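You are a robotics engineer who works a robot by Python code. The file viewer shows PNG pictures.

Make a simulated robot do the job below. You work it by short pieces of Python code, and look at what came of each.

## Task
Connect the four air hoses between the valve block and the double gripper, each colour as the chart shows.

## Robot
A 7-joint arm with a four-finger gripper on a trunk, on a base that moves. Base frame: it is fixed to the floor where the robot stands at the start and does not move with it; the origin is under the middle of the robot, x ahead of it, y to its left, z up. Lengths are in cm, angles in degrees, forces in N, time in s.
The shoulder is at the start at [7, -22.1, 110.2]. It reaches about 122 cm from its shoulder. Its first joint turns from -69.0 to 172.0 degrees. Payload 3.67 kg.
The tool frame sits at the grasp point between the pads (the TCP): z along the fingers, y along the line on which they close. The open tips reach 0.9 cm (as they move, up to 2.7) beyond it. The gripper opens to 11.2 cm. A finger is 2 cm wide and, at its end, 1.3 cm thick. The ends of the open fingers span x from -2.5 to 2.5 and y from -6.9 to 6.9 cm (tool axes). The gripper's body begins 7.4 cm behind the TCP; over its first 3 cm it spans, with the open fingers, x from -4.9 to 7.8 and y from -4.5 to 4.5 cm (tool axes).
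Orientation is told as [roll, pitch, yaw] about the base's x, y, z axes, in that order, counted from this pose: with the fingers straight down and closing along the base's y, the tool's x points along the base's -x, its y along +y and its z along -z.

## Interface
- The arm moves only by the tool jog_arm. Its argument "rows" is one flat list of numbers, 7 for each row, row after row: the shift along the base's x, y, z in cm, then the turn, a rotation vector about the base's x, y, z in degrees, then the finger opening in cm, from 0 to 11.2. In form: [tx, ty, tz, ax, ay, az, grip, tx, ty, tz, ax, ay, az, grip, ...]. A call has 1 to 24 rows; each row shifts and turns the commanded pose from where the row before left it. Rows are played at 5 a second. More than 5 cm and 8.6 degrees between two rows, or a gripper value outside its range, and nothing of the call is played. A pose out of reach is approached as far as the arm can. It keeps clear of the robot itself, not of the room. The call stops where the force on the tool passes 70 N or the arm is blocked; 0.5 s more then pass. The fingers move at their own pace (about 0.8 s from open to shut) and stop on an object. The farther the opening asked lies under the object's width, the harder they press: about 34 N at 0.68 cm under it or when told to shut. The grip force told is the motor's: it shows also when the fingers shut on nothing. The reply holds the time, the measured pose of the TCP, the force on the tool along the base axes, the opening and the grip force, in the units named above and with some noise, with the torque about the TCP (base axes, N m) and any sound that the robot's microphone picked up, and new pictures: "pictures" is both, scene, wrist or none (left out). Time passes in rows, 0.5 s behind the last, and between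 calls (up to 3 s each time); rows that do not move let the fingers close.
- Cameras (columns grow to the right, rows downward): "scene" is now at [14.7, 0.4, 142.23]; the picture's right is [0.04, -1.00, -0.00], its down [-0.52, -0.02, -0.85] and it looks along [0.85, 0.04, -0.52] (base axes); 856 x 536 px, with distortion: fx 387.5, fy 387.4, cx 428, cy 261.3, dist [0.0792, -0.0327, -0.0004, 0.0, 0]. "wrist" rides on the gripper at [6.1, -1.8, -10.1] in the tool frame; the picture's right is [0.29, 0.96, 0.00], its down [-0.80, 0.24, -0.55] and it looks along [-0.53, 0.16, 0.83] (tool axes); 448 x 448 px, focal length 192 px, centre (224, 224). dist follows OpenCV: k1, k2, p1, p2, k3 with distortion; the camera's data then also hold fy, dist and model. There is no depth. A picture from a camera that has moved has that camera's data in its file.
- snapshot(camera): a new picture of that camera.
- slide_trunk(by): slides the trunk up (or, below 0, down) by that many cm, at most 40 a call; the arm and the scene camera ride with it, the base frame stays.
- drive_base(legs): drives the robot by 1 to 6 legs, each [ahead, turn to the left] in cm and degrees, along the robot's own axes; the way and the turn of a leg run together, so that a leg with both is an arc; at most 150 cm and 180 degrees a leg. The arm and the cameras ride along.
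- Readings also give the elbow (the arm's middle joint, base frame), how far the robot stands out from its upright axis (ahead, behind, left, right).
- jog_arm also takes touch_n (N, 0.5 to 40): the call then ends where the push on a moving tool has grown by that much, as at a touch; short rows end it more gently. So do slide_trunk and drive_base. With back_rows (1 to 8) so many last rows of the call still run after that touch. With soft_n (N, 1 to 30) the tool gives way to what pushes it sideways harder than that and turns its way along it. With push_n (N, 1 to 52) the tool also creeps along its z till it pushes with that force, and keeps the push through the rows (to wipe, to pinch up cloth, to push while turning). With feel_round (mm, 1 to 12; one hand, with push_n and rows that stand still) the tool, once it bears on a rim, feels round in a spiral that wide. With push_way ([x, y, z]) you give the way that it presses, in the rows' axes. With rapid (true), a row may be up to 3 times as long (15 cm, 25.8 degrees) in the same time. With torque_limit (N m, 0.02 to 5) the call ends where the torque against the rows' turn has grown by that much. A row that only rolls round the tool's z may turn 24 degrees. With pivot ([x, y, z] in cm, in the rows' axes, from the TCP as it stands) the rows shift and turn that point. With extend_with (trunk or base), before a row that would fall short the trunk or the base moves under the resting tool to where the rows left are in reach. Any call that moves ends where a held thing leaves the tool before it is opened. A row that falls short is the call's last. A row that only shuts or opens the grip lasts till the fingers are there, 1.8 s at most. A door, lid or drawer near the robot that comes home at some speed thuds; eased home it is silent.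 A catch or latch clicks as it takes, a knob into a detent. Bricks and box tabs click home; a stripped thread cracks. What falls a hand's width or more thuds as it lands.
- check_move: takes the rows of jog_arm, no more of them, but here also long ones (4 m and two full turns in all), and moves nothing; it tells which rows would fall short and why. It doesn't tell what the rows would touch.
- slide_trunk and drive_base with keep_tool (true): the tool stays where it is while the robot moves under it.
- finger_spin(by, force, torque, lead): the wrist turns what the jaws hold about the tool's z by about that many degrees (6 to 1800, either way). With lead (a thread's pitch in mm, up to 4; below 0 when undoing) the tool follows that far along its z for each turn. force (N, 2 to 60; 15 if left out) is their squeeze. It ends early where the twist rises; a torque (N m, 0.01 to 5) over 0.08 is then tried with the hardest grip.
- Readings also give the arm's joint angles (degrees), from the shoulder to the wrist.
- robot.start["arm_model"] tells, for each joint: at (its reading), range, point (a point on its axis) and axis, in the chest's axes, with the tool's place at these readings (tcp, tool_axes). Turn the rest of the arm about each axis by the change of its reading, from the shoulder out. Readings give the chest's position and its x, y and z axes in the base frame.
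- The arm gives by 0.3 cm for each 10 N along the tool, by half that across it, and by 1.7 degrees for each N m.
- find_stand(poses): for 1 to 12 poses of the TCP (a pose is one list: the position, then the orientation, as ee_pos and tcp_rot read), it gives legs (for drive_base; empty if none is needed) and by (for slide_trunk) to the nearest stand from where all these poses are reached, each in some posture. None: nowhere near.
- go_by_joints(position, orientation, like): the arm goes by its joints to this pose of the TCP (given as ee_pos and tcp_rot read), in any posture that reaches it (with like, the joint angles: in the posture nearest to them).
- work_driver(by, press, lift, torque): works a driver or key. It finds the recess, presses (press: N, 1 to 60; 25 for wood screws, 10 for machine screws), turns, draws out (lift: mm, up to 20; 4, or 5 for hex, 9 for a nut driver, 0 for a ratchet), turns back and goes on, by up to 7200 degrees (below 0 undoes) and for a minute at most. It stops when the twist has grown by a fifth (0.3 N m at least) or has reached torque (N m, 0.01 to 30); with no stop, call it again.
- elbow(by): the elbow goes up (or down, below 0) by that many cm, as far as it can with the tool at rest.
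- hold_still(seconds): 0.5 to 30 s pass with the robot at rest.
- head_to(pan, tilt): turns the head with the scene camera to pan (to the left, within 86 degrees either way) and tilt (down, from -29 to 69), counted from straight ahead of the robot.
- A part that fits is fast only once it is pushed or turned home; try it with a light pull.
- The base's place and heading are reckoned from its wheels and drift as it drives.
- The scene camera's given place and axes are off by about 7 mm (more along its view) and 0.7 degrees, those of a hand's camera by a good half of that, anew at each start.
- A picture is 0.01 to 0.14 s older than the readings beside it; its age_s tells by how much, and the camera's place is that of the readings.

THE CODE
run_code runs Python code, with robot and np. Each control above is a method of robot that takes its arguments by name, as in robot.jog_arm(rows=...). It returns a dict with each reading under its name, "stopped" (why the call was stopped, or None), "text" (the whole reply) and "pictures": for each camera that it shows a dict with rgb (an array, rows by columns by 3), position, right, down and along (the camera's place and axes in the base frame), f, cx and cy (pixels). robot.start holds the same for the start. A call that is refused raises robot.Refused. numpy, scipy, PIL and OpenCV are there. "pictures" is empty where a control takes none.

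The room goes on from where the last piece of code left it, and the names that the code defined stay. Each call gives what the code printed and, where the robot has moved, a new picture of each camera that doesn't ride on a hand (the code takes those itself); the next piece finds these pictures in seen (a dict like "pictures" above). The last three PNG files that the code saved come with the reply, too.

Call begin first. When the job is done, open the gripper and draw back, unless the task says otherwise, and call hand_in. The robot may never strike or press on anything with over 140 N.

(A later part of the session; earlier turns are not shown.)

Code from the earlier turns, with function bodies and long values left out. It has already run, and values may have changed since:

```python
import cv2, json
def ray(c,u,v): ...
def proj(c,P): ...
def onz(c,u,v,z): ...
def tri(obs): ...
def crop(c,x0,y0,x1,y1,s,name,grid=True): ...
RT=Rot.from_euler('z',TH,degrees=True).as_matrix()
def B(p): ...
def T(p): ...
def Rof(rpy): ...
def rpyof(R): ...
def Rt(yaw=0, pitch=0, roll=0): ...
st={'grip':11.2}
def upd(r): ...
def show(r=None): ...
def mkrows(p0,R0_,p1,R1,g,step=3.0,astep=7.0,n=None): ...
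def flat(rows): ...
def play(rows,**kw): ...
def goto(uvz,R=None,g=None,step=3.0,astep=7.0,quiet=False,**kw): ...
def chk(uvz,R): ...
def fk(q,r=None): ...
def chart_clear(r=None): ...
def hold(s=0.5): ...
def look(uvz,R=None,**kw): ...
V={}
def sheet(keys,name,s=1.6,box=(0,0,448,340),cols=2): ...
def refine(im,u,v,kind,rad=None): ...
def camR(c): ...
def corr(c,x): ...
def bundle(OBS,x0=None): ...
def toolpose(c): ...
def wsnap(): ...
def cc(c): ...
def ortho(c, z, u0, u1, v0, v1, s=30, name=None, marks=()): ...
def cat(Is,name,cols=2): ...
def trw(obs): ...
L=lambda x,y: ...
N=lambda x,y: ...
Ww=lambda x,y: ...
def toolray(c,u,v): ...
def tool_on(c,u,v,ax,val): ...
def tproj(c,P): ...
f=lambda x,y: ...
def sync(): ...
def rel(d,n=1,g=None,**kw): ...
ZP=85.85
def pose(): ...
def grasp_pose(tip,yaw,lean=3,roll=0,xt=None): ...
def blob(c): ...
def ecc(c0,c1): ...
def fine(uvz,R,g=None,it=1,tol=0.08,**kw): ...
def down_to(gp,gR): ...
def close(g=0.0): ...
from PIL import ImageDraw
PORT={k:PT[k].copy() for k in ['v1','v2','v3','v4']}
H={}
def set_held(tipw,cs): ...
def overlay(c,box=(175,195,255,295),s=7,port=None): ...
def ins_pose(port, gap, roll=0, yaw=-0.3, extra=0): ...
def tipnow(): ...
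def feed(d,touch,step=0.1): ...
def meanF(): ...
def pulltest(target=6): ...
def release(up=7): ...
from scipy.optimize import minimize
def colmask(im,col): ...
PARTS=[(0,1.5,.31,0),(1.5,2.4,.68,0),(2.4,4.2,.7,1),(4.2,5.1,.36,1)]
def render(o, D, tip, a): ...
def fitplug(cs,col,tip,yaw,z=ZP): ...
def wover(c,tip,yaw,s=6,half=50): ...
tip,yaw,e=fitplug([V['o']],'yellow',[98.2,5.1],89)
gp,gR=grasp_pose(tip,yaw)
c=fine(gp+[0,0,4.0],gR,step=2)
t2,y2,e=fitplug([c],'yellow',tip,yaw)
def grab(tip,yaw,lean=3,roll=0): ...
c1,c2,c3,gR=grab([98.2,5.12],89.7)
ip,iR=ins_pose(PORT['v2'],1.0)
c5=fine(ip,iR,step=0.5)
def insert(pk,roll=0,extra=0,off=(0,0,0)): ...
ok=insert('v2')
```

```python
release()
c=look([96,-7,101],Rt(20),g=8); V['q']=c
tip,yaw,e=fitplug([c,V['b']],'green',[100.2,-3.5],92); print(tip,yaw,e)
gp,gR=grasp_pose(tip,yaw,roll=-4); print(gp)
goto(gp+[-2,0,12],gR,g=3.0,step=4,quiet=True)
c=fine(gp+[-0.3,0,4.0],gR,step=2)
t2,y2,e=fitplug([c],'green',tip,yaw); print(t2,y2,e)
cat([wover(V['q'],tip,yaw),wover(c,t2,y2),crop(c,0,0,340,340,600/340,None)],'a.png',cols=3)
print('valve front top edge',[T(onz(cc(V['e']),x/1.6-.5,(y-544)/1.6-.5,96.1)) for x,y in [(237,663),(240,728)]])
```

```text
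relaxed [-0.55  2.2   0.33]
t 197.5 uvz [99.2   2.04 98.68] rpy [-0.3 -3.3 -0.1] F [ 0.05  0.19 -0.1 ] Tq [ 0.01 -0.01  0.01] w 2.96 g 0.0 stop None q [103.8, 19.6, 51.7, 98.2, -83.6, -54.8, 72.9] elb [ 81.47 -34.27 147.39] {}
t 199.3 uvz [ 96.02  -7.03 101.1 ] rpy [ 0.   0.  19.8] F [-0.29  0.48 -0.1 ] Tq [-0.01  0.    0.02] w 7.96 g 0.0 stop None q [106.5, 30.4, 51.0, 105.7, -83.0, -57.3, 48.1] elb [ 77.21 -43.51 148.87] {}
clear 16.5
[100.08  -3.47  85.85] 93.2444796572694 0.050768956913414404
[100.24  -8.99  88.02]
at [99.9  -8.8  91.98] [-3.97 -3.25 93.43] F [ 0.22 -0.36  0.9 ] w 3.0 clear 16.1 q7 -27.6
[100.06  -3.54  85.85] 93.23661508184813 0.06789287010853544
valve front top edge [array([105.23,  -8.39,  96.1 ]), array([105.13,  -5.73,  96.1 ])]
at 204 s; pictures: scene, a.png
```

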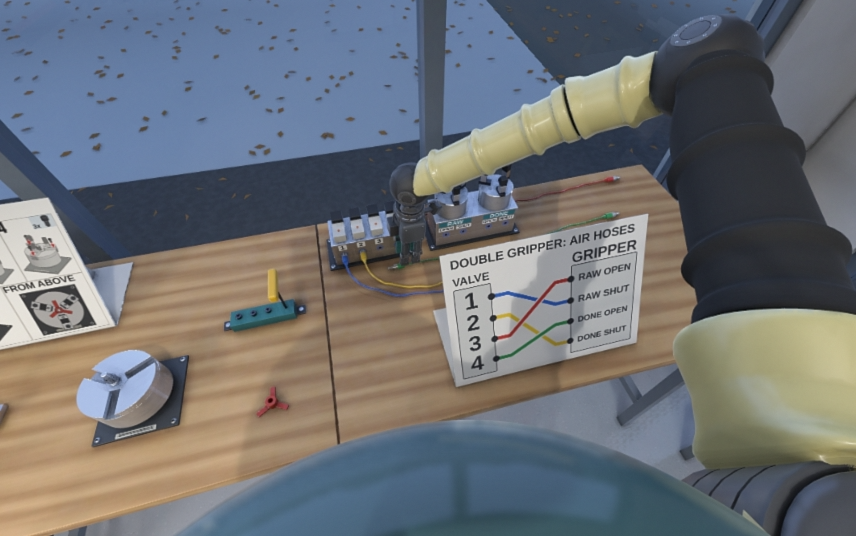

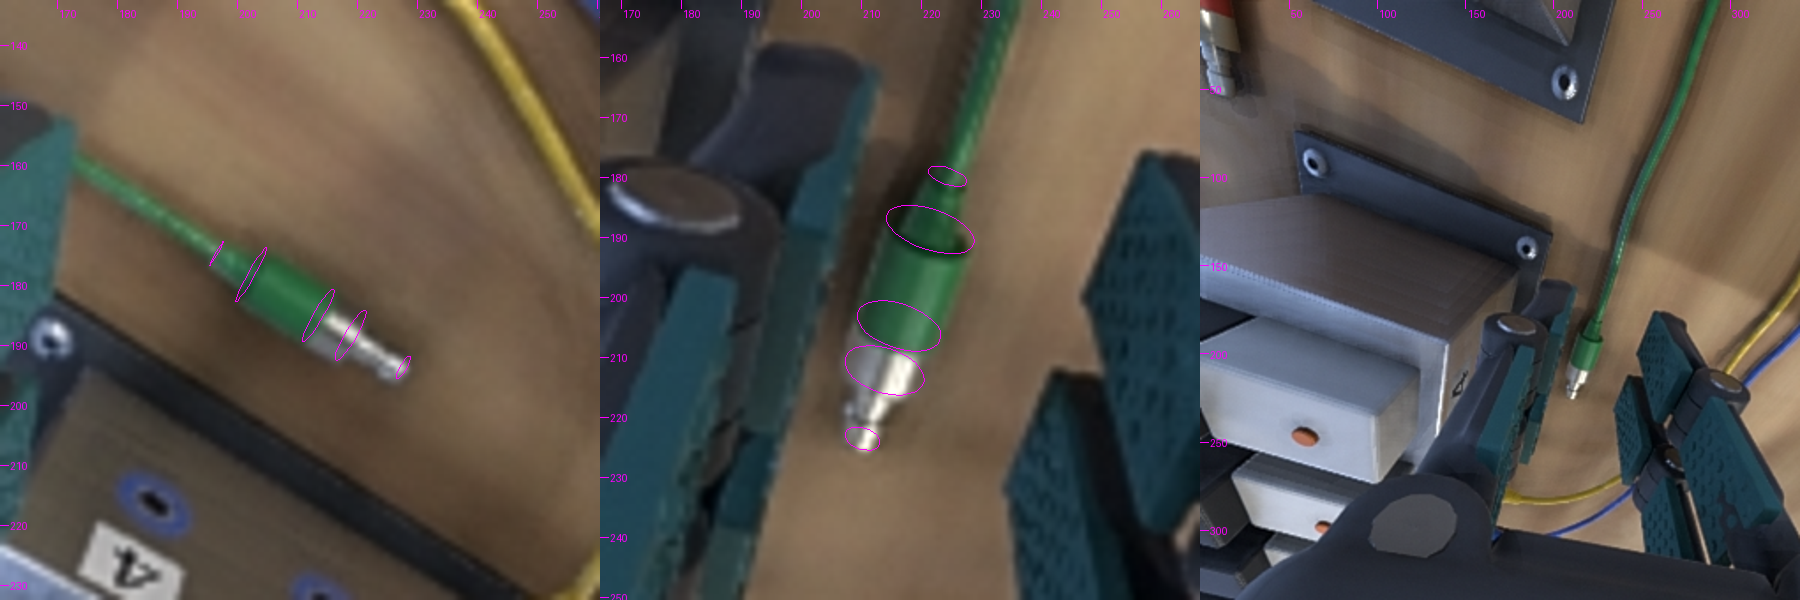

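```python
rel([0,0,0],1,g=2.5)
c1,c2,c3,gR=grab([100.15,-3.42],92.8,roll=-3); H['tip'][1]=0.03
ip,iR=ins_pose(PORT['v4'],1.0); print(ip)
goto([96.5,-9,92.5],gR,quiet=True,step=1.5)
goto([95.5,-7,92.5],iR,step=1.5,astep=6)
c5=fine(ip,iR,step=0.5); print(tipnow())
cat([overlay(c1),overlay(c3),overlay(c5,port=PORT['v4'])],'a.png',cols=3)
crop(c5,0,0,448,330,2.5,'b.png')
```

```text
at [100.3   -9.05  89.61] [-3.19 -3.01 92.9 ] F [ 0.34  0.12 -0.9 ] w 2.48 clear 15.3 q7 -28.1
STOP stopped in row 7: the force on the tool changed by as much as was asked; the commanded pose now lies on the row's line, as far along as the tool got
down [100.36  -8.8   88.  ] [-3.25 -3.16 92.88] F [0.44 0.1  0.6 ]
closed [100.38  -8.84  87.96] [-3.23 -3.18 92.88] w 1.4 g 34.3 F [-0.2  -0.19 -0.09] Tq [-0.01  0.02  0.01]
tip in tool (before centring) [-5.28  0.08  2.42]
axis [-1.    0.    0.06]
lifted w 1.4 F [-0.05 -0.32 -0.34]
[98.05 -6.99 91.86]
t 216.4 uvz [95.42 -7.05 92.56] rpy [ 0.  -3.1  0.1] F [0.07 0.29 0.4 ] Tq [0.03 0.02 0.04] w 1.4 g 33.9 stop None q [96.9, 30.4, 52.5, 104.0, -96.0, -54.8, 74.0] elb [ 78.48 -43.33 142.17] {}
at [98.04 -7.02 91.9 ] [-0.11 -3.11 -0.36] F [ 0.61 -0.05 -1.  ] w 1.4 clear 15.1 q7 70.9
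[103.45  -7.02  89.77]
at 218 s; pictures: scene, a.png, b.png
```

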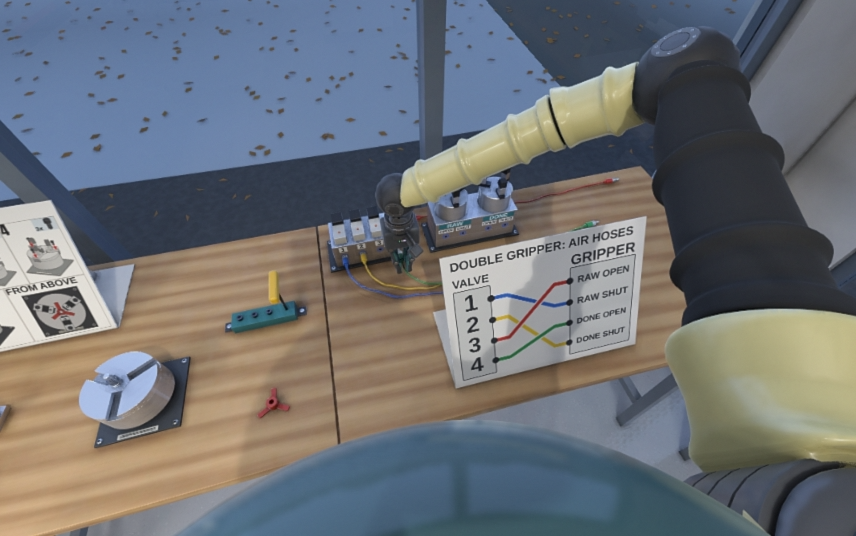

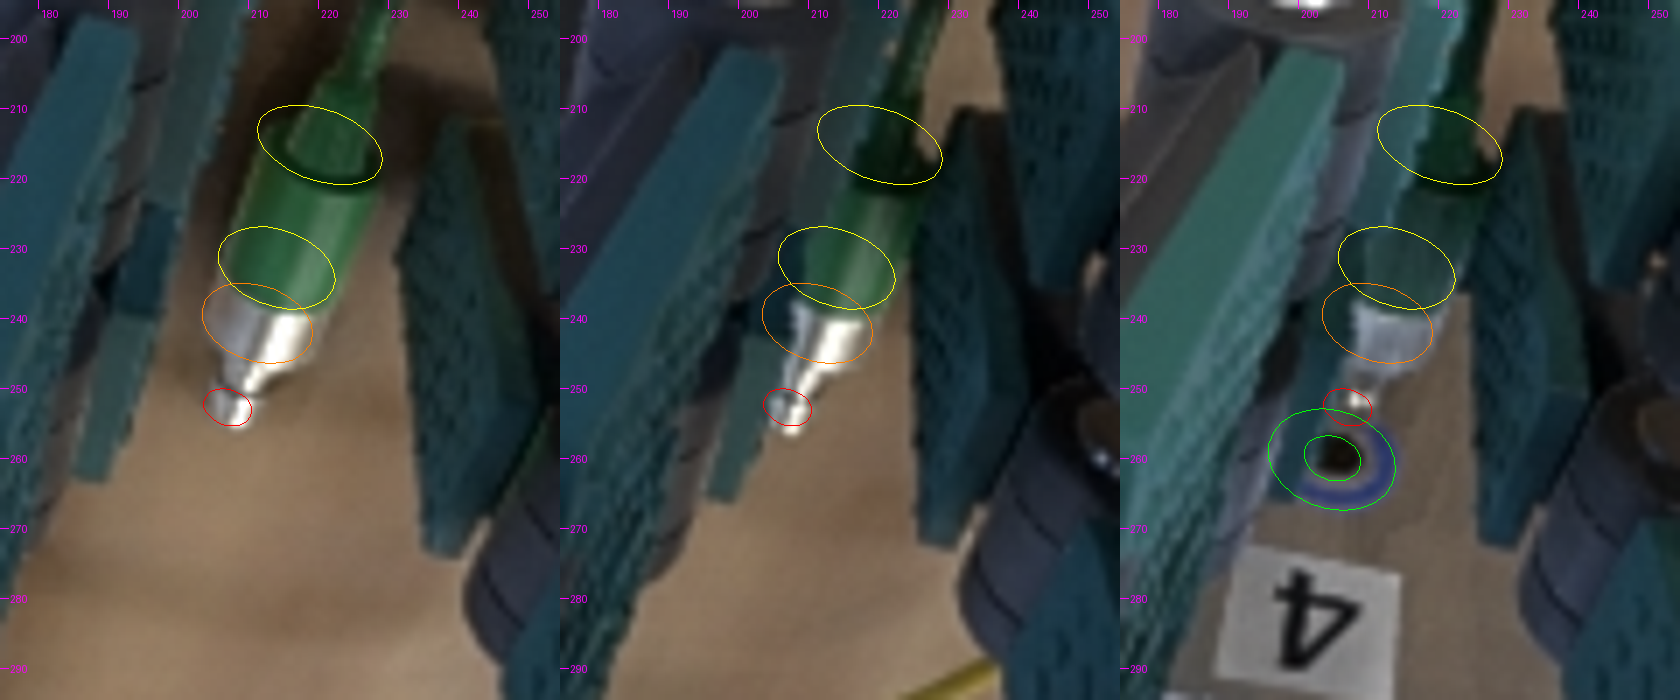

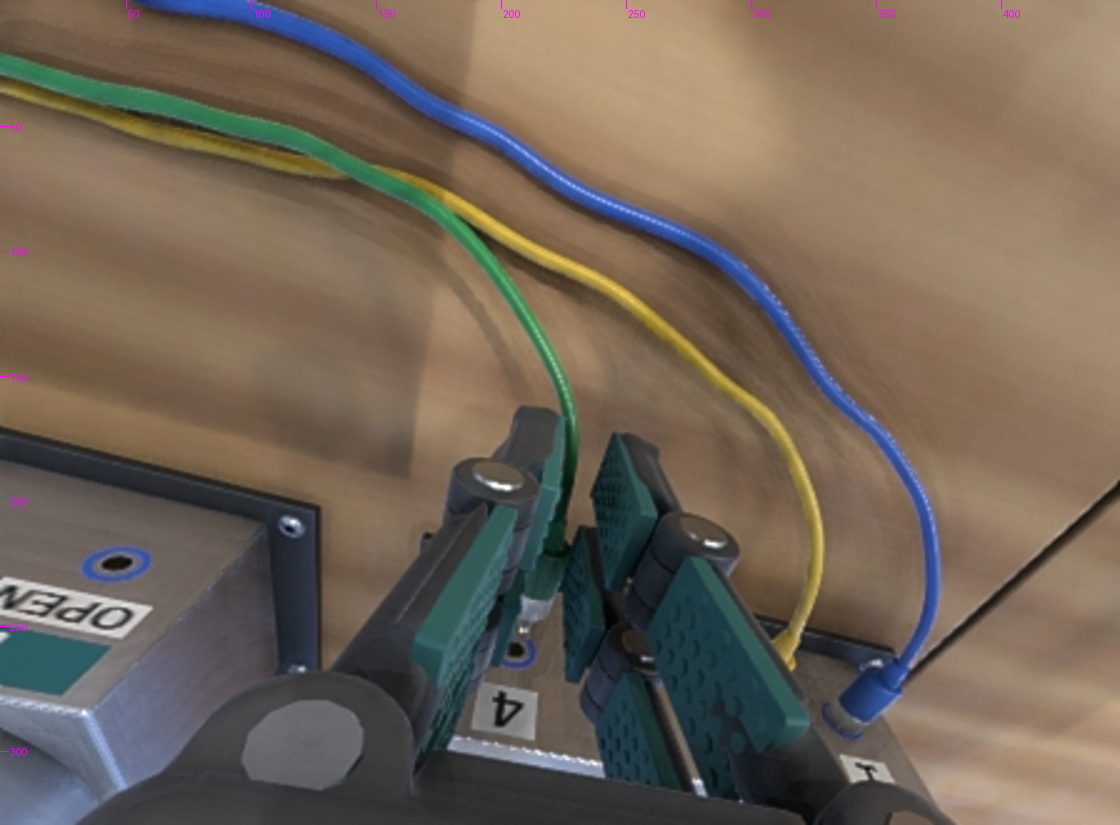

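```python
H['tip']=np.array([-5.36,0.03,2.40])
ok=insert('v4')
if ok: pulltest()
```

```text
at [98.55 -7.06 91.85] [ 0.3  -3.23 -0.23] F [ 0.15 -0.24 -0.3 ] w 1.4 clear 15.3 q7 70.2
tip [104.04  -7.04  89.76]
feed 1.6 tip [105.18  -6.94  89.61] F0 [ 3.03  1.   -0.5 ] F [ 3.56  1.05 -0.76] Tq [ 0.03 -0.06  0.07] w 1.4 ["stopped in row 13: the force on the tool changed by as much as was asked; the commanded pose now lies on the row's line, as far along as the tool got"]
feed 1.4 tip [105.86  -7.07  89.66] F0 [-12.42   1.84   2.5 ] F [-12.09   1.71   1.21] Tq [0.04 0.2  0.1 ] w 1.4 ['heard: snap']
depth 1.4095501454879695
  tip [106.05  -6.93  89.64] F [-12.34   1.59   1.42]
  tip [106.05  -6.93  89.64] F [-1.69  3.6  -1.13]
  tip [106.05  -6.95  89.65] F [ 3.35  3.84 -2.18]
pull: tip [105.99  -7.02  89.57] F [ 6.2   3.46 -2.22]
at 230 s; pictures: scene, a.png
```

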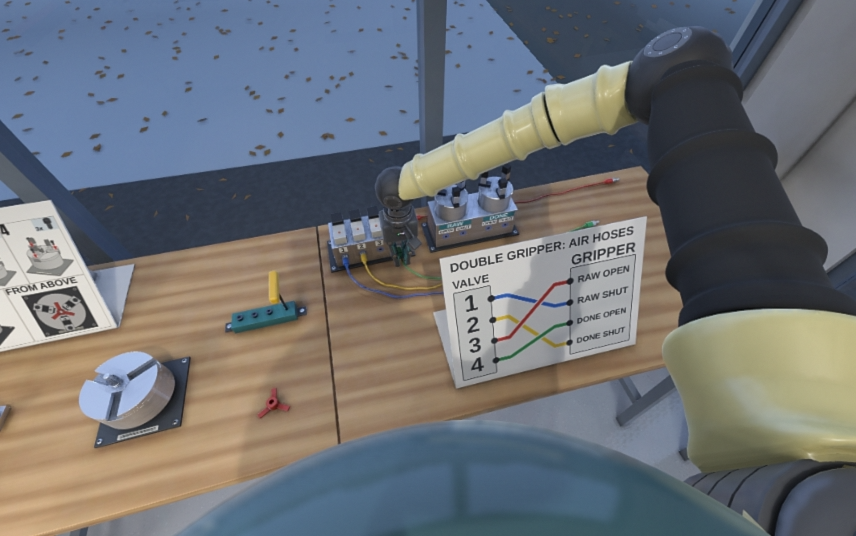

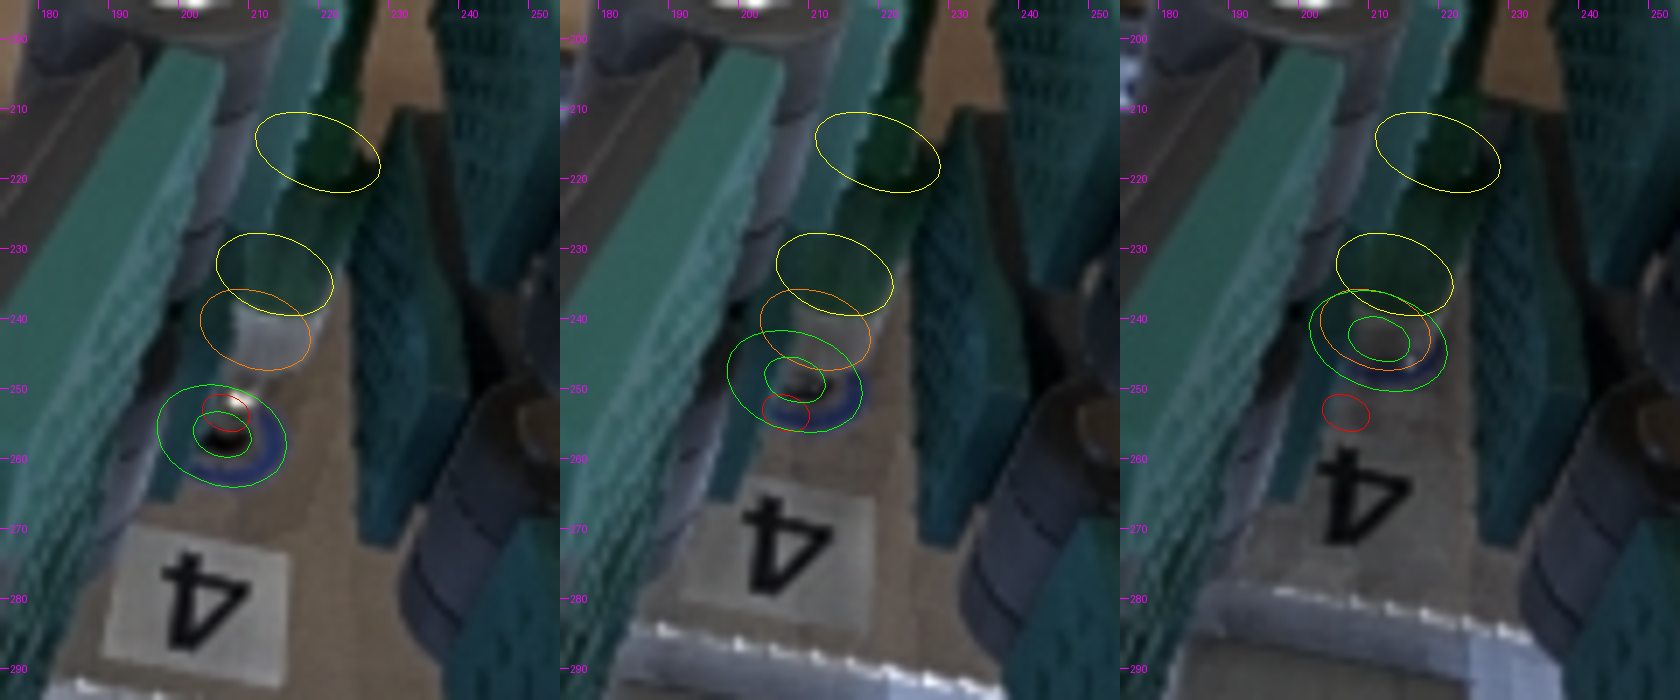

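```python
release()
goto([95,-12,112],Rt(0),g=11.2,step=4,quiet=True)
c1=look([97,-30,116],Rt(0),step=4); V['r']=c1
c2=look([97,-56,112],Rt(0),step=4); V['s']=c2
cat([ortho(c1,ZP,80,124,-80,12,17),ortho(c2,ZP,80,124,-90,2,17)],'a.png',cols=1)
```

```text
relaxed [0.61 3.79 0.25]
t 234.6 uvz [99.28 -7.19 98.79] rpy [ 0.1 -3.2 -0.2] F [0.34 0.53 0.  ] Tq [ 0.03  0.02 -0.03] w 2.99 g 0.0 stop None q [101.5, 30.8, 54.4, 101.8, -88.9, -57.9, 68.3] elb [ 78.16 -43.74 145.13] {}
t 237.9 uvz [ 96.98 -30.17 115.99] rpy [ 0.2  0.3 -0.2] F [-0.17  0.15 -0.2 ] Tq [-0.    0.02  0.  ] w 11.18 g 0.0 stop None q [117.3, 54.9, 53.9, 106.8, -78.3, -73.4, 45.1] elb [ 62.25 -60.01 151.26] {}
clear 17.2
t 240.9 uvz [ 96.97 -55.68 112.12] rpy [-0.1  0.  -0. ] F [ 0.1  -0.02 -0.2 ] Tq [ 0.01  0.02 -0.02] w 11.18 g 0.1 stop None q [115.1, 70.0, 52.3, 92.9, -82.3, -75.8, 18.9] elb [ 51.66 -67.15 145.71] {}
clear 16.6
at 241 s; pictures: scene, a.png
```

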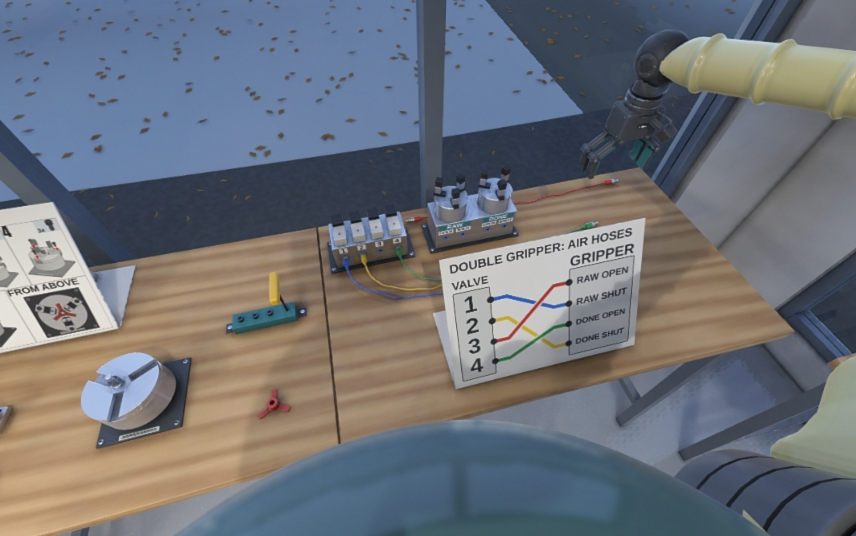

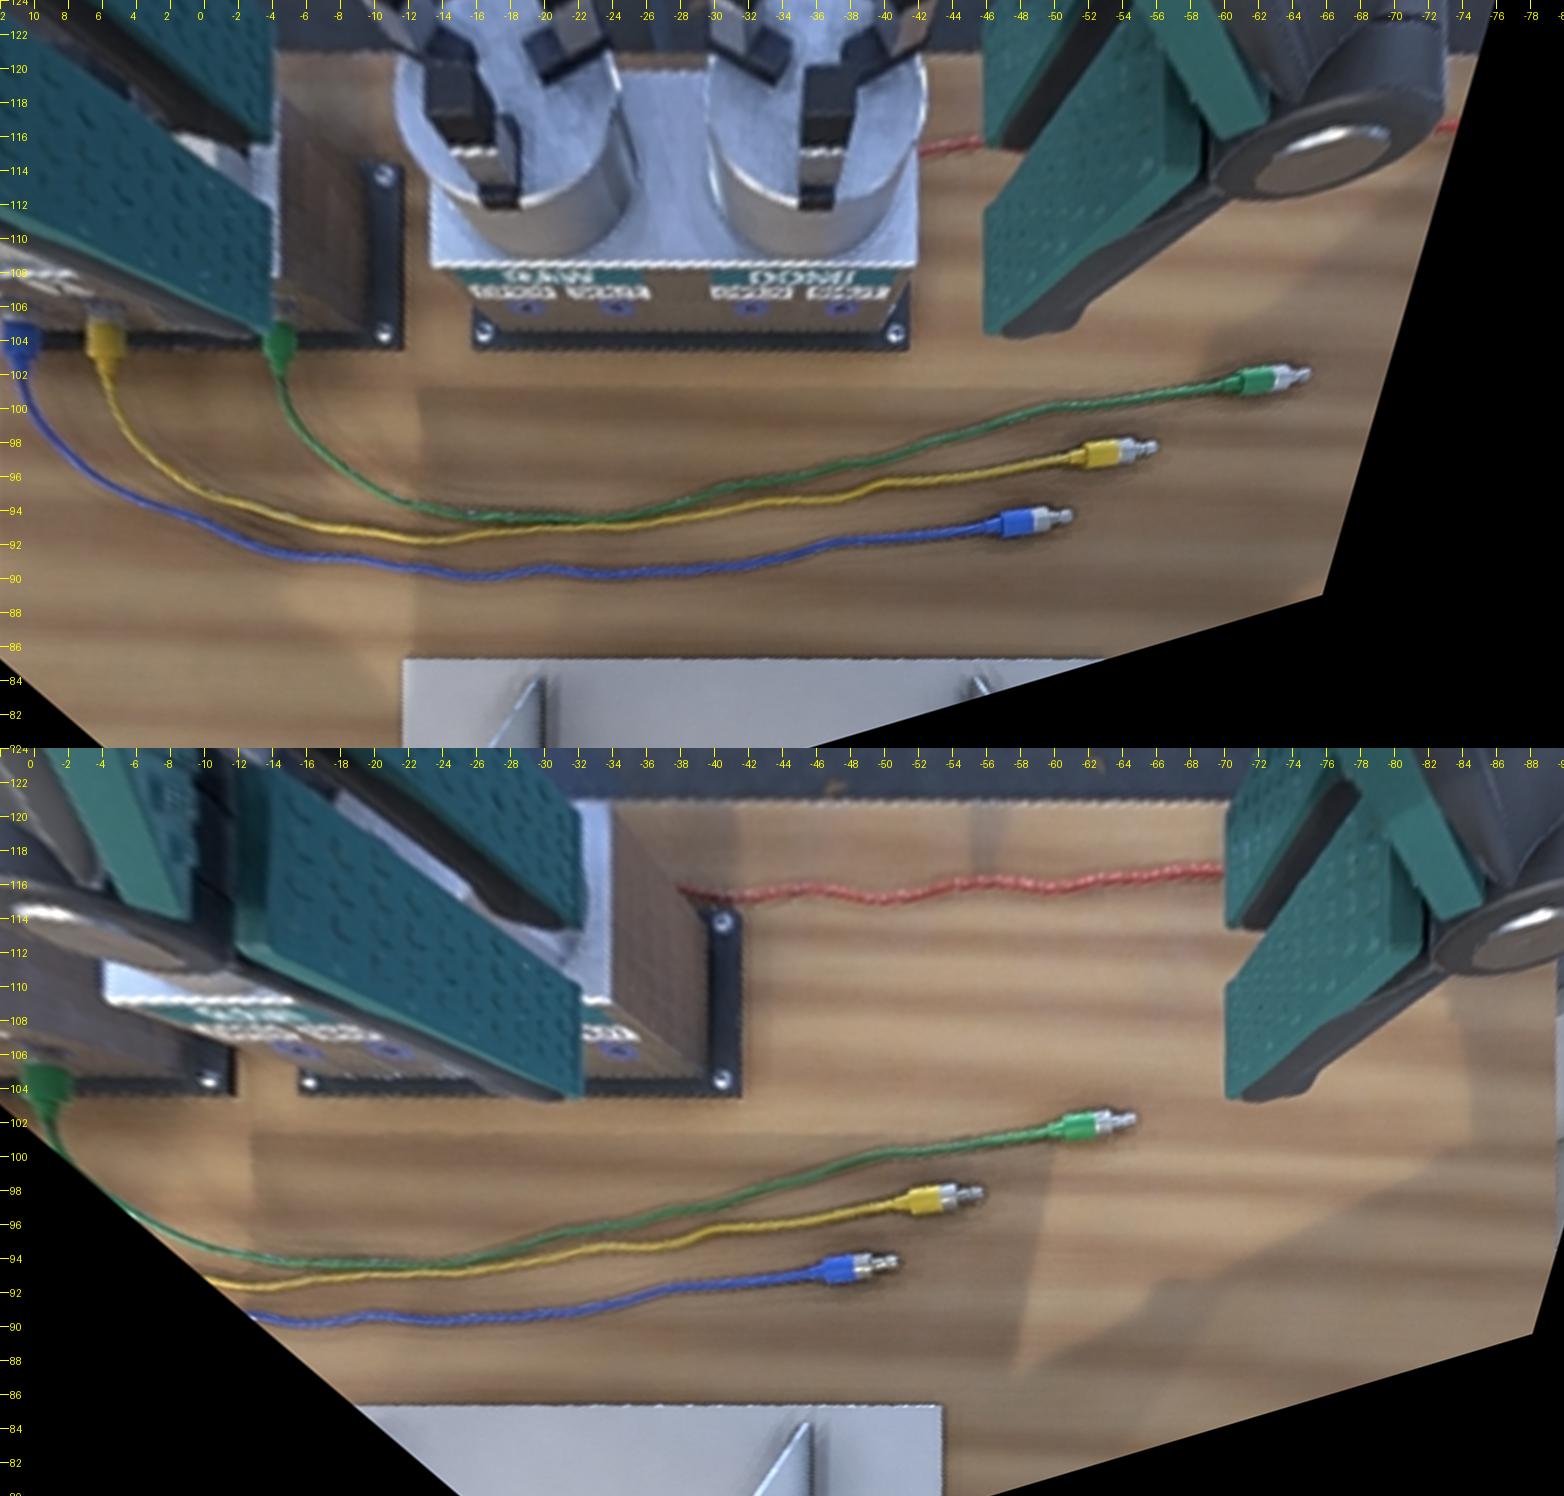

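```python
def chart_clear(r=None):
    r=r or st['r']
    P,R=fk(r['joint angles'],r); P=np.array([T(p) for p in P])
    e,w,t=P[3],P[5],P[7]
    S=np.vstack([np.linspace(e,w,40),np.linspace(w,t,15),np.linspace(P[1],e,15)])
    Ch=np.array([[81-14.7*s,v,111.8-26.6*s] for s in np.linspace(0,1,8) for v in np.linspace(-54,-11.5,40)])
    return round(float(np.linalg.norm(S[:,None]-Ch[None],axis=2).min())-5.3,1)
PL={}
for col,t,y in [('blue',[93.7,-50.9],-83),('yellow',[97.8,-56],-82),('green',[102.1,-64.9],-84)]:
    PL[col]=fitplug([V['r'],V['s']],col,t,y); print(col,PL[col])
tip,yaw,_=PL['blue']
gp,gR=grasp_pose(tip,yaw); print(gp)
goto(gp+[2,0,22],gR,g=2.8,step=3); print(chart_clear())
r=upd(robot.elbow(by=15)); show(); print(chart_clear())
goto(gp+[0.5,0,12],gR,step=3); print(chart_clear())
```

```text
blue (array([ 93.71, -50.86,  85.85]), np.float64(-82.66035002382353), np.float64(0.06127063135359036))
yellow (array([ 97.35, -55.66,  85.85]), np.float64(-86.11630213719558), np.float64(0.048323343667419846))
green (array([101.98, -64.67,  85.85]), np.float64(-83.45961231118045), np.float64(0.06125780994865189))
[ 93.01 -45.4   87.85]
t 243.7 uvz [ 94.83 -45.63 109.99] rpy [ -0.2  -2.7 -82.6] F [ 0.1  -0.02 -0.5 ] Tq [-0.01  0.01  0.  ] w 2.82 g 0.1 stop None q [116.9, 66.3, 48.8, 104.0, -86.1, -73.1, 115.9] elb [ 54.24 -65.93 146.67] {}
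8.5
t 245.7 uvz [ 94.83 -45.79 109.85] rpy [ -0.2  -2.6 -82.6] F [0.22 0.87 0.2 ] Tq [0.03 0.   0.01] w 2.82 g 0.1 stop None q [136.9, 48.3, 13.6, 104.0, -67.1, -51.4, 109.9] elb [ 58.81 -57.82 161.43] {}
8.4
t 247.0 uvz [ 93.5  -45.27  99.93] rpy [  0.1  -3.4 -82.5] F [-0.41 -0.41 -0.5 ] Tq [ 0.02 -0.    0.  ] w 2.82 g 0.0 stop None q [127.5, 46.2, 12.3, 103.9, -72.5, -41.6, 115.2] elb [ 63.13 -56.62 157.72] {}
6.9
at 247 s; pictures: scene
```

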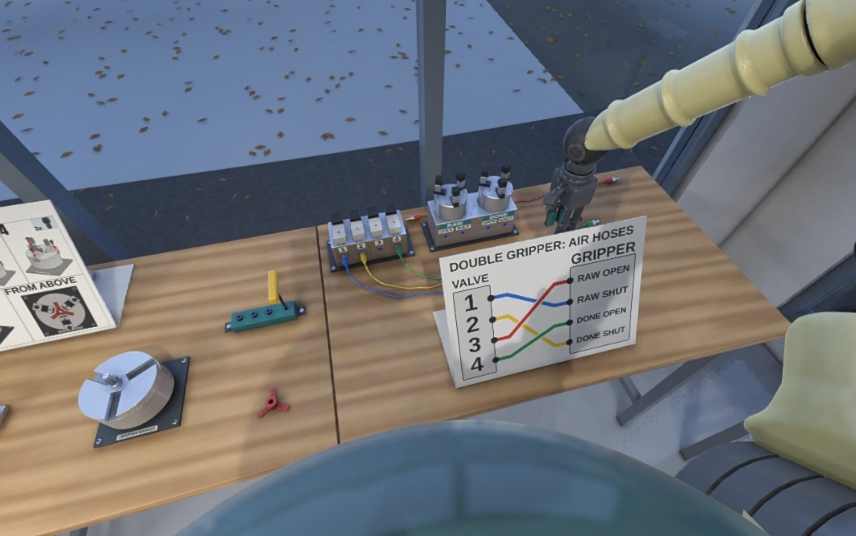

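```python
c=fine(gp+[0,0,4.0],gR,step=2)
t2,y2,e=fitplug([c],'blue',tip,yaw); print(t2,y2,e)
cat([wover(c,t2,y2),crop(c,50,0,390,340,600/340,None)],'a.png',cols=2)
```

```text
at [ 92.95 -45.42  91.98] [ -0.13  -2.81 -82.97] F [ 0.24 -0.27  0.1 ] w 2.82 clear 6.2 q7 116.8
[ 93.53 -50.95  85.85] -81.8367813807533 0.04850513066825095
at 249 s; pictures: scene, a.png
```

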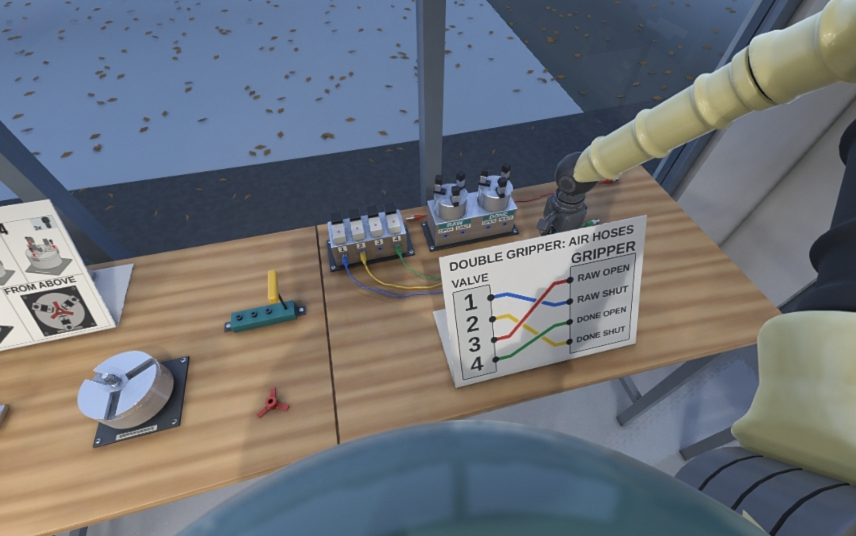

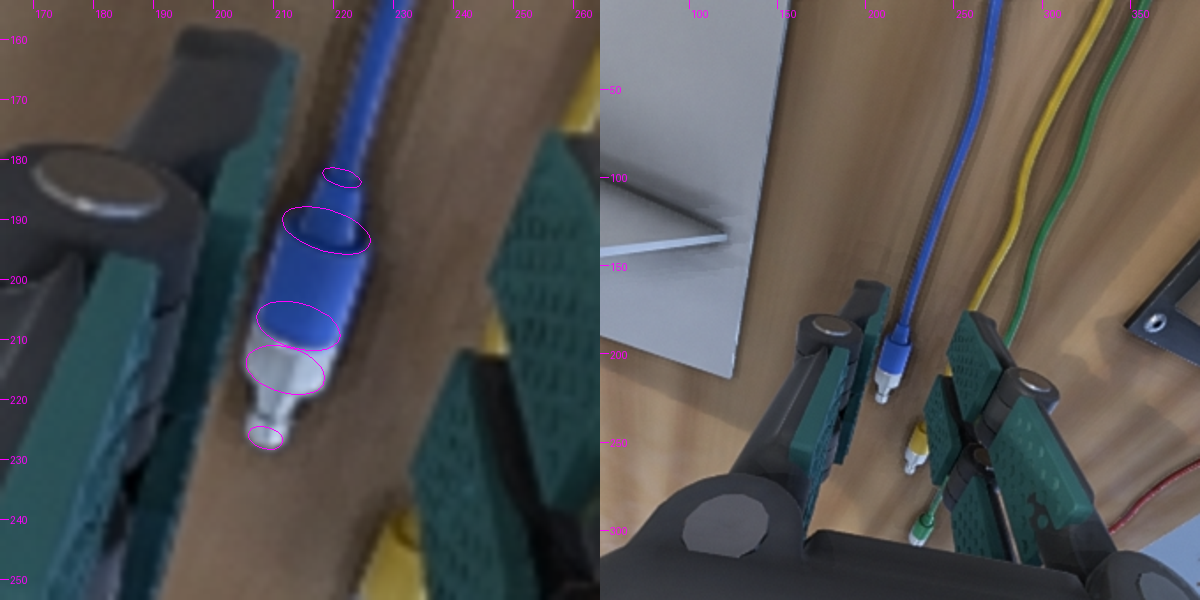

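```python
XT=5.45
rel([0,0,0],1,g=2.5)
c1,c2,c3,gR=grab([93.55,-50.98],-82); H['tip'][1]=0.03
ip,iR=ins_pose(PORT['vrs'],1.0,roll=13); print(ip)
goto([94.5,-45,95],gR,quiet=True,step=1.5)
goto([95.5,-25.3,93],iR,step=1.2,astep=6); print(chart_clear())
c4=fine(ip-[1.5,0,0],iR,step=0.7)
c5=fine(ip,iR,step=0.5); print(tipnow())
cat([overlay(c3),overlay(c4,port=PORT['vrs']),overlay(c5,port=PORT['vrs'])],'a.png',cols=3)
crop(c5,0,0,448,330,2.5,'b.png')
```

```text
at [ 92.77 -45.46  89.3 ] [  0.02  -3.32 -82.01] F [-0.22  0.36 -0.9 ] w 2.52 clear 4.6 q7 117.9
down [ 92.89 -45.35  87.88] [  0.21  -2.84 -81.98] F [0.39 0.73 0.4 ]
closed [ 92.78 -45.4   87.89] [  0.22  -2.88 -82.02] w 1.43 g 33.4 F [-0.22 -0.17  1.22] Tq [-0.01 -0.03  0.  ]
tip in tool (before centring) [-5.54 -0.08  2.31]
axis [-1.    0.    0.05]
lifted w 1.43 F [ 0.07 -0.14 -0.4 ]
[ 97.8  -25.36  91.59]
t 260.7 uvz [ 95.48 -25.29  93.02] rpy [13.  -2.5 -1.2] F [0.39 0.32 0.6 ] Tq [ 0.04 -0.02  0.02] w 1.43 g 33.8 stop None q [108.8, 44.6, 33.7, 104.2, -74.6, -34.3, 43.3] elb [ 69.79 -54.72 147.84] {}
7.2
at [ 96.31 -25.34  91.59] [12.87 -3.03 -0.88] F [-0.1   0.02  0.2 ] w 1.43 clear 6.9 q7 42.4
at [ 97.84 -25.32  91.55] [13.04 -2.43 -0.8 ] F [ 0.27  0.66 -0.4 ] w 1.43 clear 8.1 q7 39.5
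[103.47 -24.85  89.54]
at 263 s; pictures: scene, a.png, b.png
```

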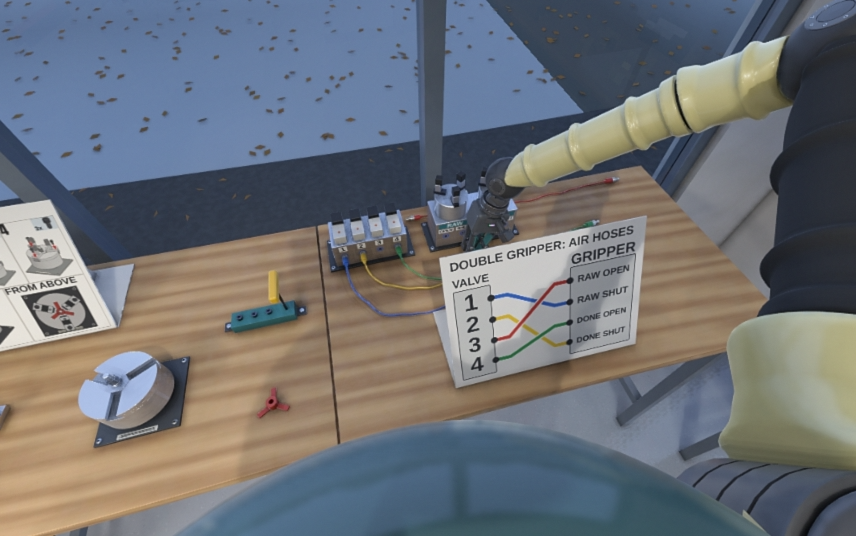

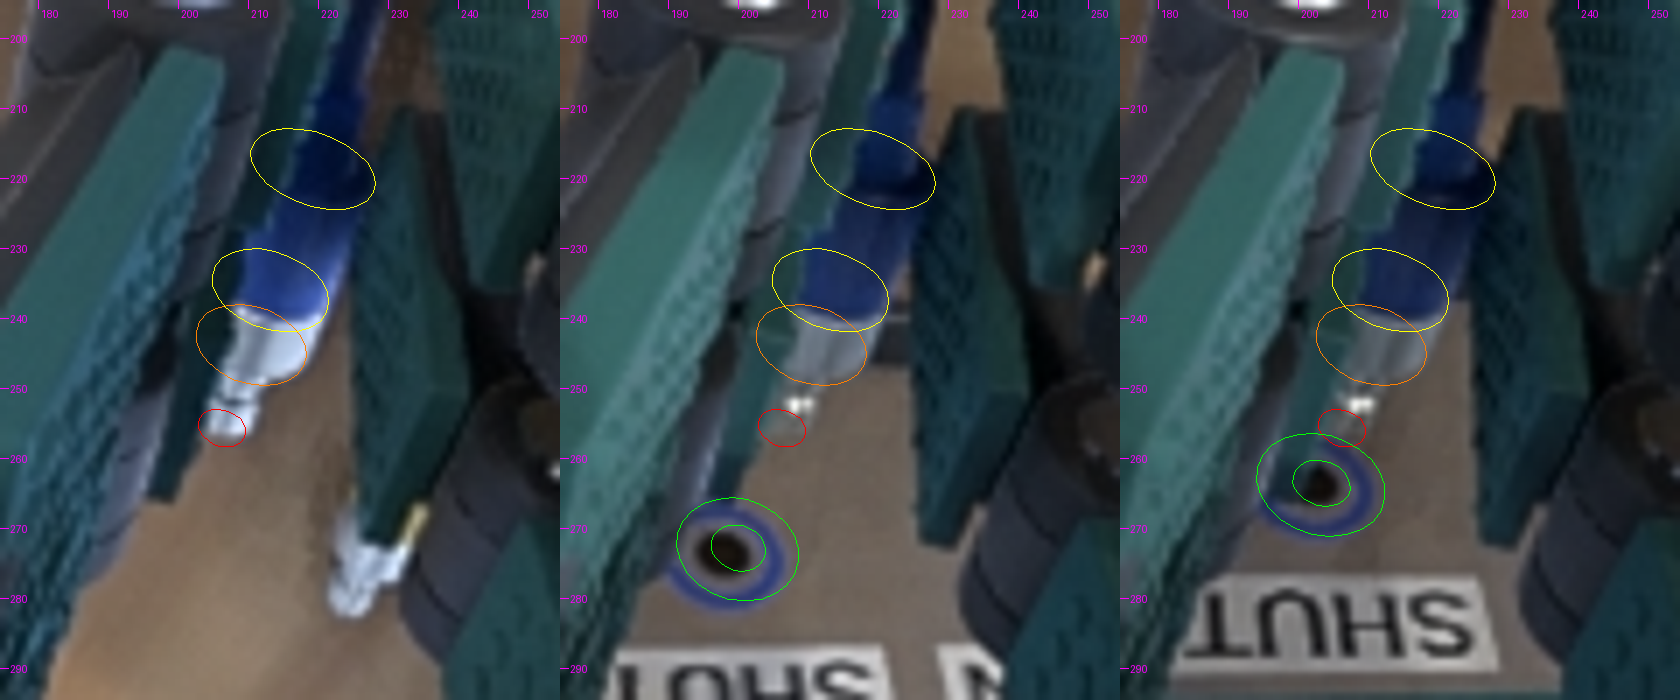

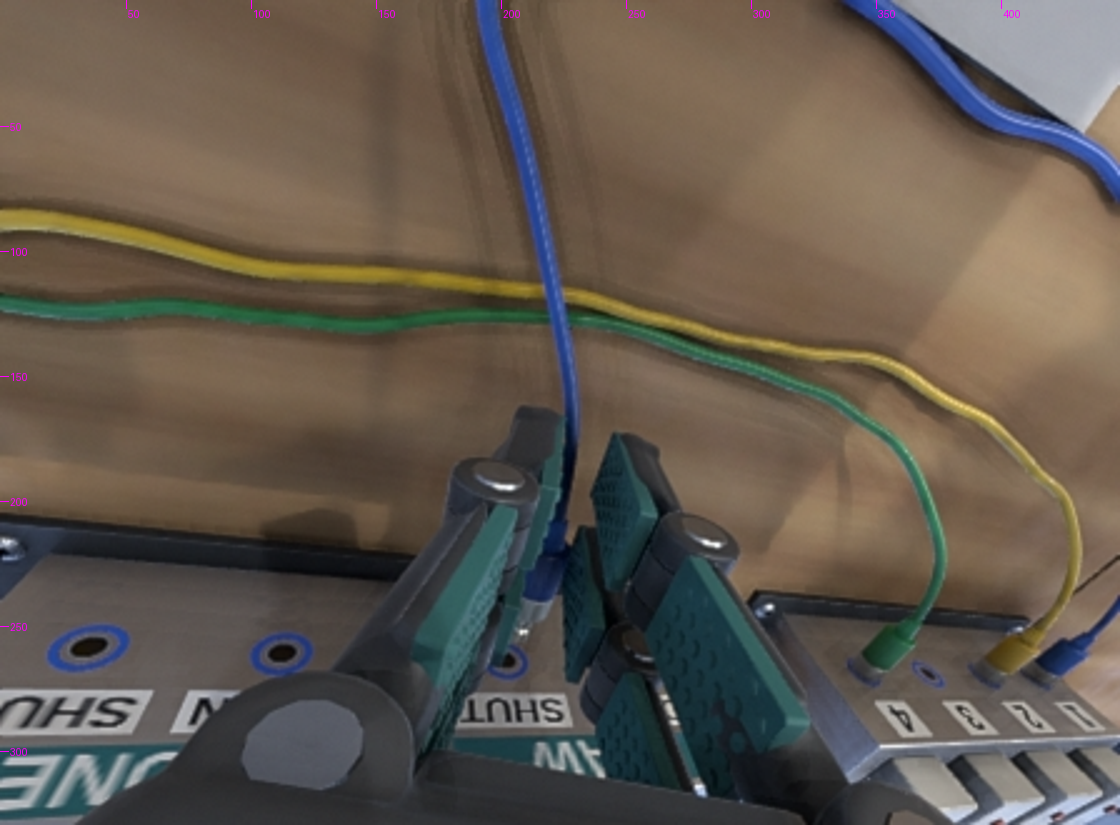

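```python
def holepos(c,P):
    q=proj(cc(c),B(P))[0]; u,v=refine(c['rgb'],*q,'v'); o,d=ray(cc(c),u,v); o,d=T(o),T(d); return o+d*(P[0]-o[0])/d[0]
for c in (c4,c5): print([holepos(c,PORT[k]) for k in('vrs','vdo','vds')])
PORT['vrs']=np.array([104.45,-24.98,89.68])
H['tip']=np.array([-5.43,0.03,2.32])
ok=insert('vrs',roll=13)
if ok: pulltest()
```

```text
[array([104.45, -25.12,  89.73]), array([104.45, -32.31,  89.65]), array([104.45, -37.07,  89.7 ])]
[array([104.45, -24.96,  89.69]), array([104.45, -32.18,  89.63]), array([104.45, -37.06,  89.64])]
at [ 98.47 -25.6   91.66] [13.01 -2.97 -0.72] F [ 0.53  0.49 -0.5 ] w 1.43 clear 8.6 q7 38.8
tip [104.02 -25.12  89.69]
feed 1.6 tip [105.12 -25.07  89.72] F0 [2.45 1.15 0.6 ] F [ 2.24  0.23 -0.09] Tq [-0.01  0.01  0.  ] w 1.43 ["stopped in row 13: the force on the tool changed by as much as was asked; the commanded pose now lies on the row's line, as far along as the tool got"]
feed 1.4 tip [106.1  -25.02  89.62] F0 [-11.98  -0.13   1.4 ] F [-12.47   0.7    1.39] Tq [0.04 0.19 0.09] w 1.43 ['heard: snap']
depth 1.6494252200309774
  tip [106.   -25.06  89.6 ] F [-12.41   0.97   1.59]
  tip [106.   -25.06  89.6 ] F [-3.07  1.34 -1.76]
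  tip [106.   -25.06  89.61] F [ 5.02  1.99 -2.52]
pull: tip [105.99 -25.01  89.58] F [ 7.91  1.49 -3.1 ]
at 276 s; pictures: scene, a.png
```

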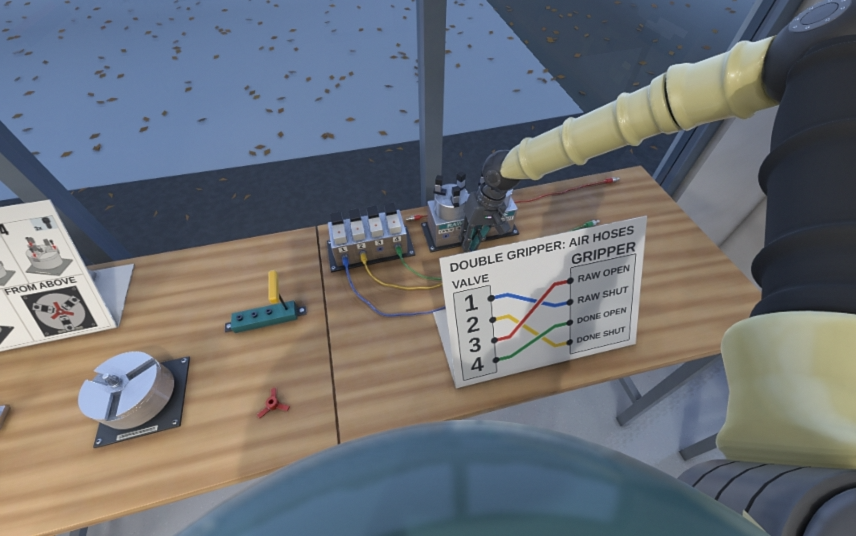

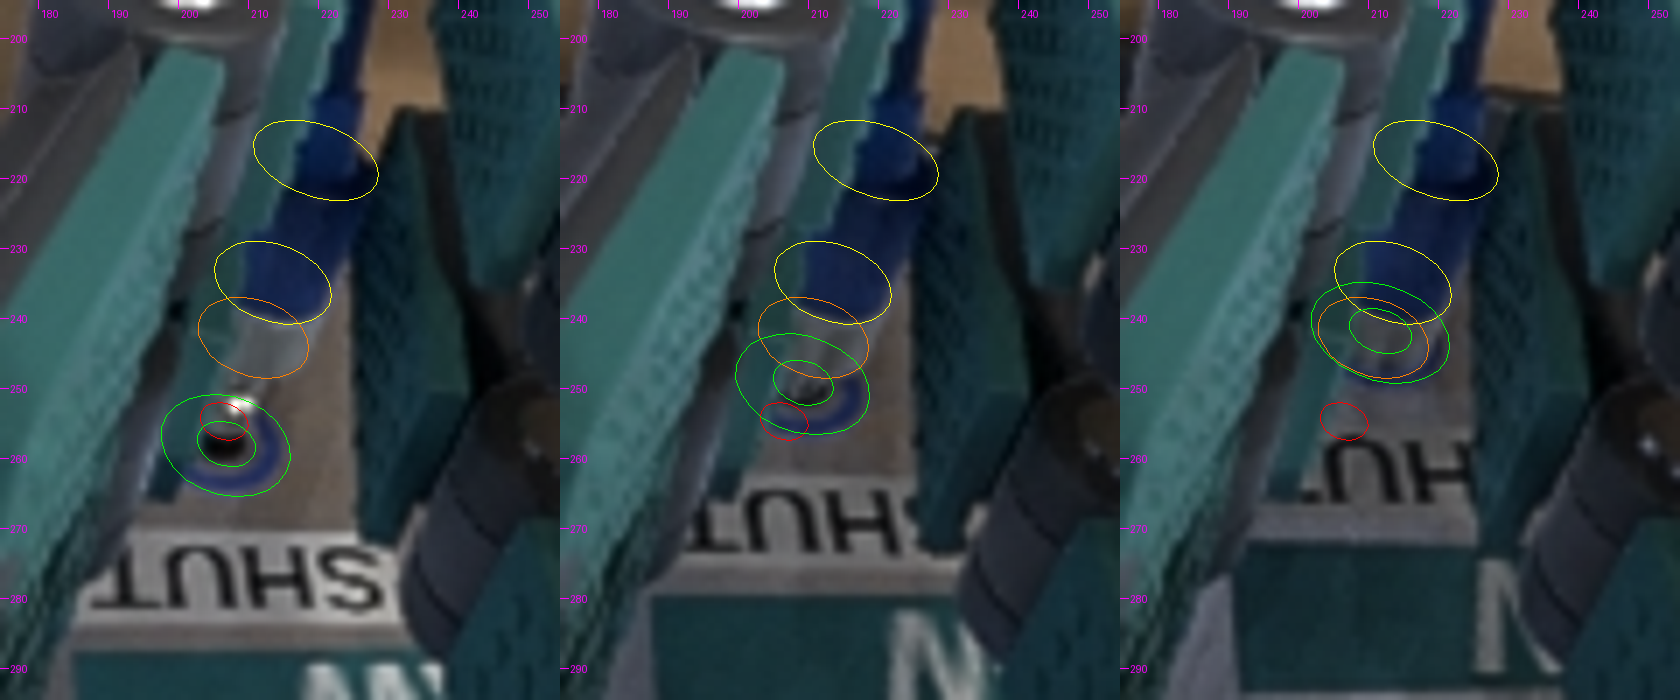

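```python
def release(up=7):
    F=meanF(); rel([0.03*(F[0]+1),0.015*F[1],0.015*F[2]],2); print('relaxed',meanF())
    rel([0,0,0],1,g=3.0); hold(); z=-T(st['R'][:,2])
    rel(np.array([-1.2,0,0])+1.2*z,3); rel(np.array([-1.0,0,0])+(up-1.2)*z,3); sync(); show()
release()
PORT['vdo']=np.array([104.45,-32.24,89.65]);PORT['vds']=np.array([104.45,-37.07,89.66])
c=look([96,-38,106],Rt(-10),g=8,step=3); V['t']=c
tip,yaw,_=PL['green']
gp,gR=grasp_pose(tip,yaw); print(gp, chk(gp,gR))
goto(gp+[-1,0,16],gR,g=2.8,step=3); print(chart_clear())
goto(gp+[0,0,9],gR,step=3); print(chart_clear())
c=fine(gp+[0,0,4.0],gR,step=2)
t2,y2,e=fitplug([c],'green',tip,yaw); print(t2,y2,e)
cat([wover(c,t2,y2),crop(c,50,0,390,340,600/340,None)],'a.png',cols=2)
ortho(V['t'],ZP,72,110,-70,12,18,'b.png')
```

```text
relaxed [ 2.65  1.44 -1.47]
t 280.8 uvz [ 97.87 -27.18  98.53] rpy [13.3 -2.8 -0.8] F [-0.17 -1.09 -0.7 ] Tq [-0.04 -0.    0.01] w 2.95 g 0.2 stop None q [112.5, 47.1, 35.6, 102.8, -69.4, -40.0, 37.2] elb [ 67.43 -56.15 149.8 ] {}
t 282.7 uvz [ 96.06 -38.   106.11] rpy [  0.    0.2 -10.1] F [-0.29 -0.34  0.  ] Tq [ 0.01 -0.03  0.  ] w 7.97 g 0.1 stop None q [126.1, 49.8, 26.8, 104.6, -72.8, -53.4, 46.1] elb [ 62.39 -57.84 156.17] {}
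clear 9.8
[101.34 -59.15  87.85] every row is in reach
t 285.3 uvz [100.18 -59.2  103.67] rpy [  0.1  -3.1 -83.5] F [0.05 0.19 0.2 ] Tq [-0.   -0.01 -0.02] w 2.81 g 0.0 stop None q [124.7, 52.4, 17.4, 84.7, -63.0, -52.0, 93.5] elb [ 60.83 -59.98 153.84] {}
14.6
t 286.4 uvz [101.32 -59.14  96.92] rpy [ -0.2  -3.2 -83.4] F [-0.29  0.07  0.2 ] Tq [ 0.   -0.04  0.02] w 2.81 g 0.0 stop None q [115.8, 50.7, 20.3, 80.4, -62.2, -48.0, 92.6] elb [ 64.11 -58.85 149.8 ] {}
13.7
at [101.25 -59.1   91.85] [ -0.01  -3.05 -83.51] F [-0.07  0.53  0.6 ] w 2.81 clear 10.8 q7 91.6
[101.77 -64.72  85.85] -83.5842678388781 0.08998192694146837
at 288 s; pictures: scene, a.png, b.png
```

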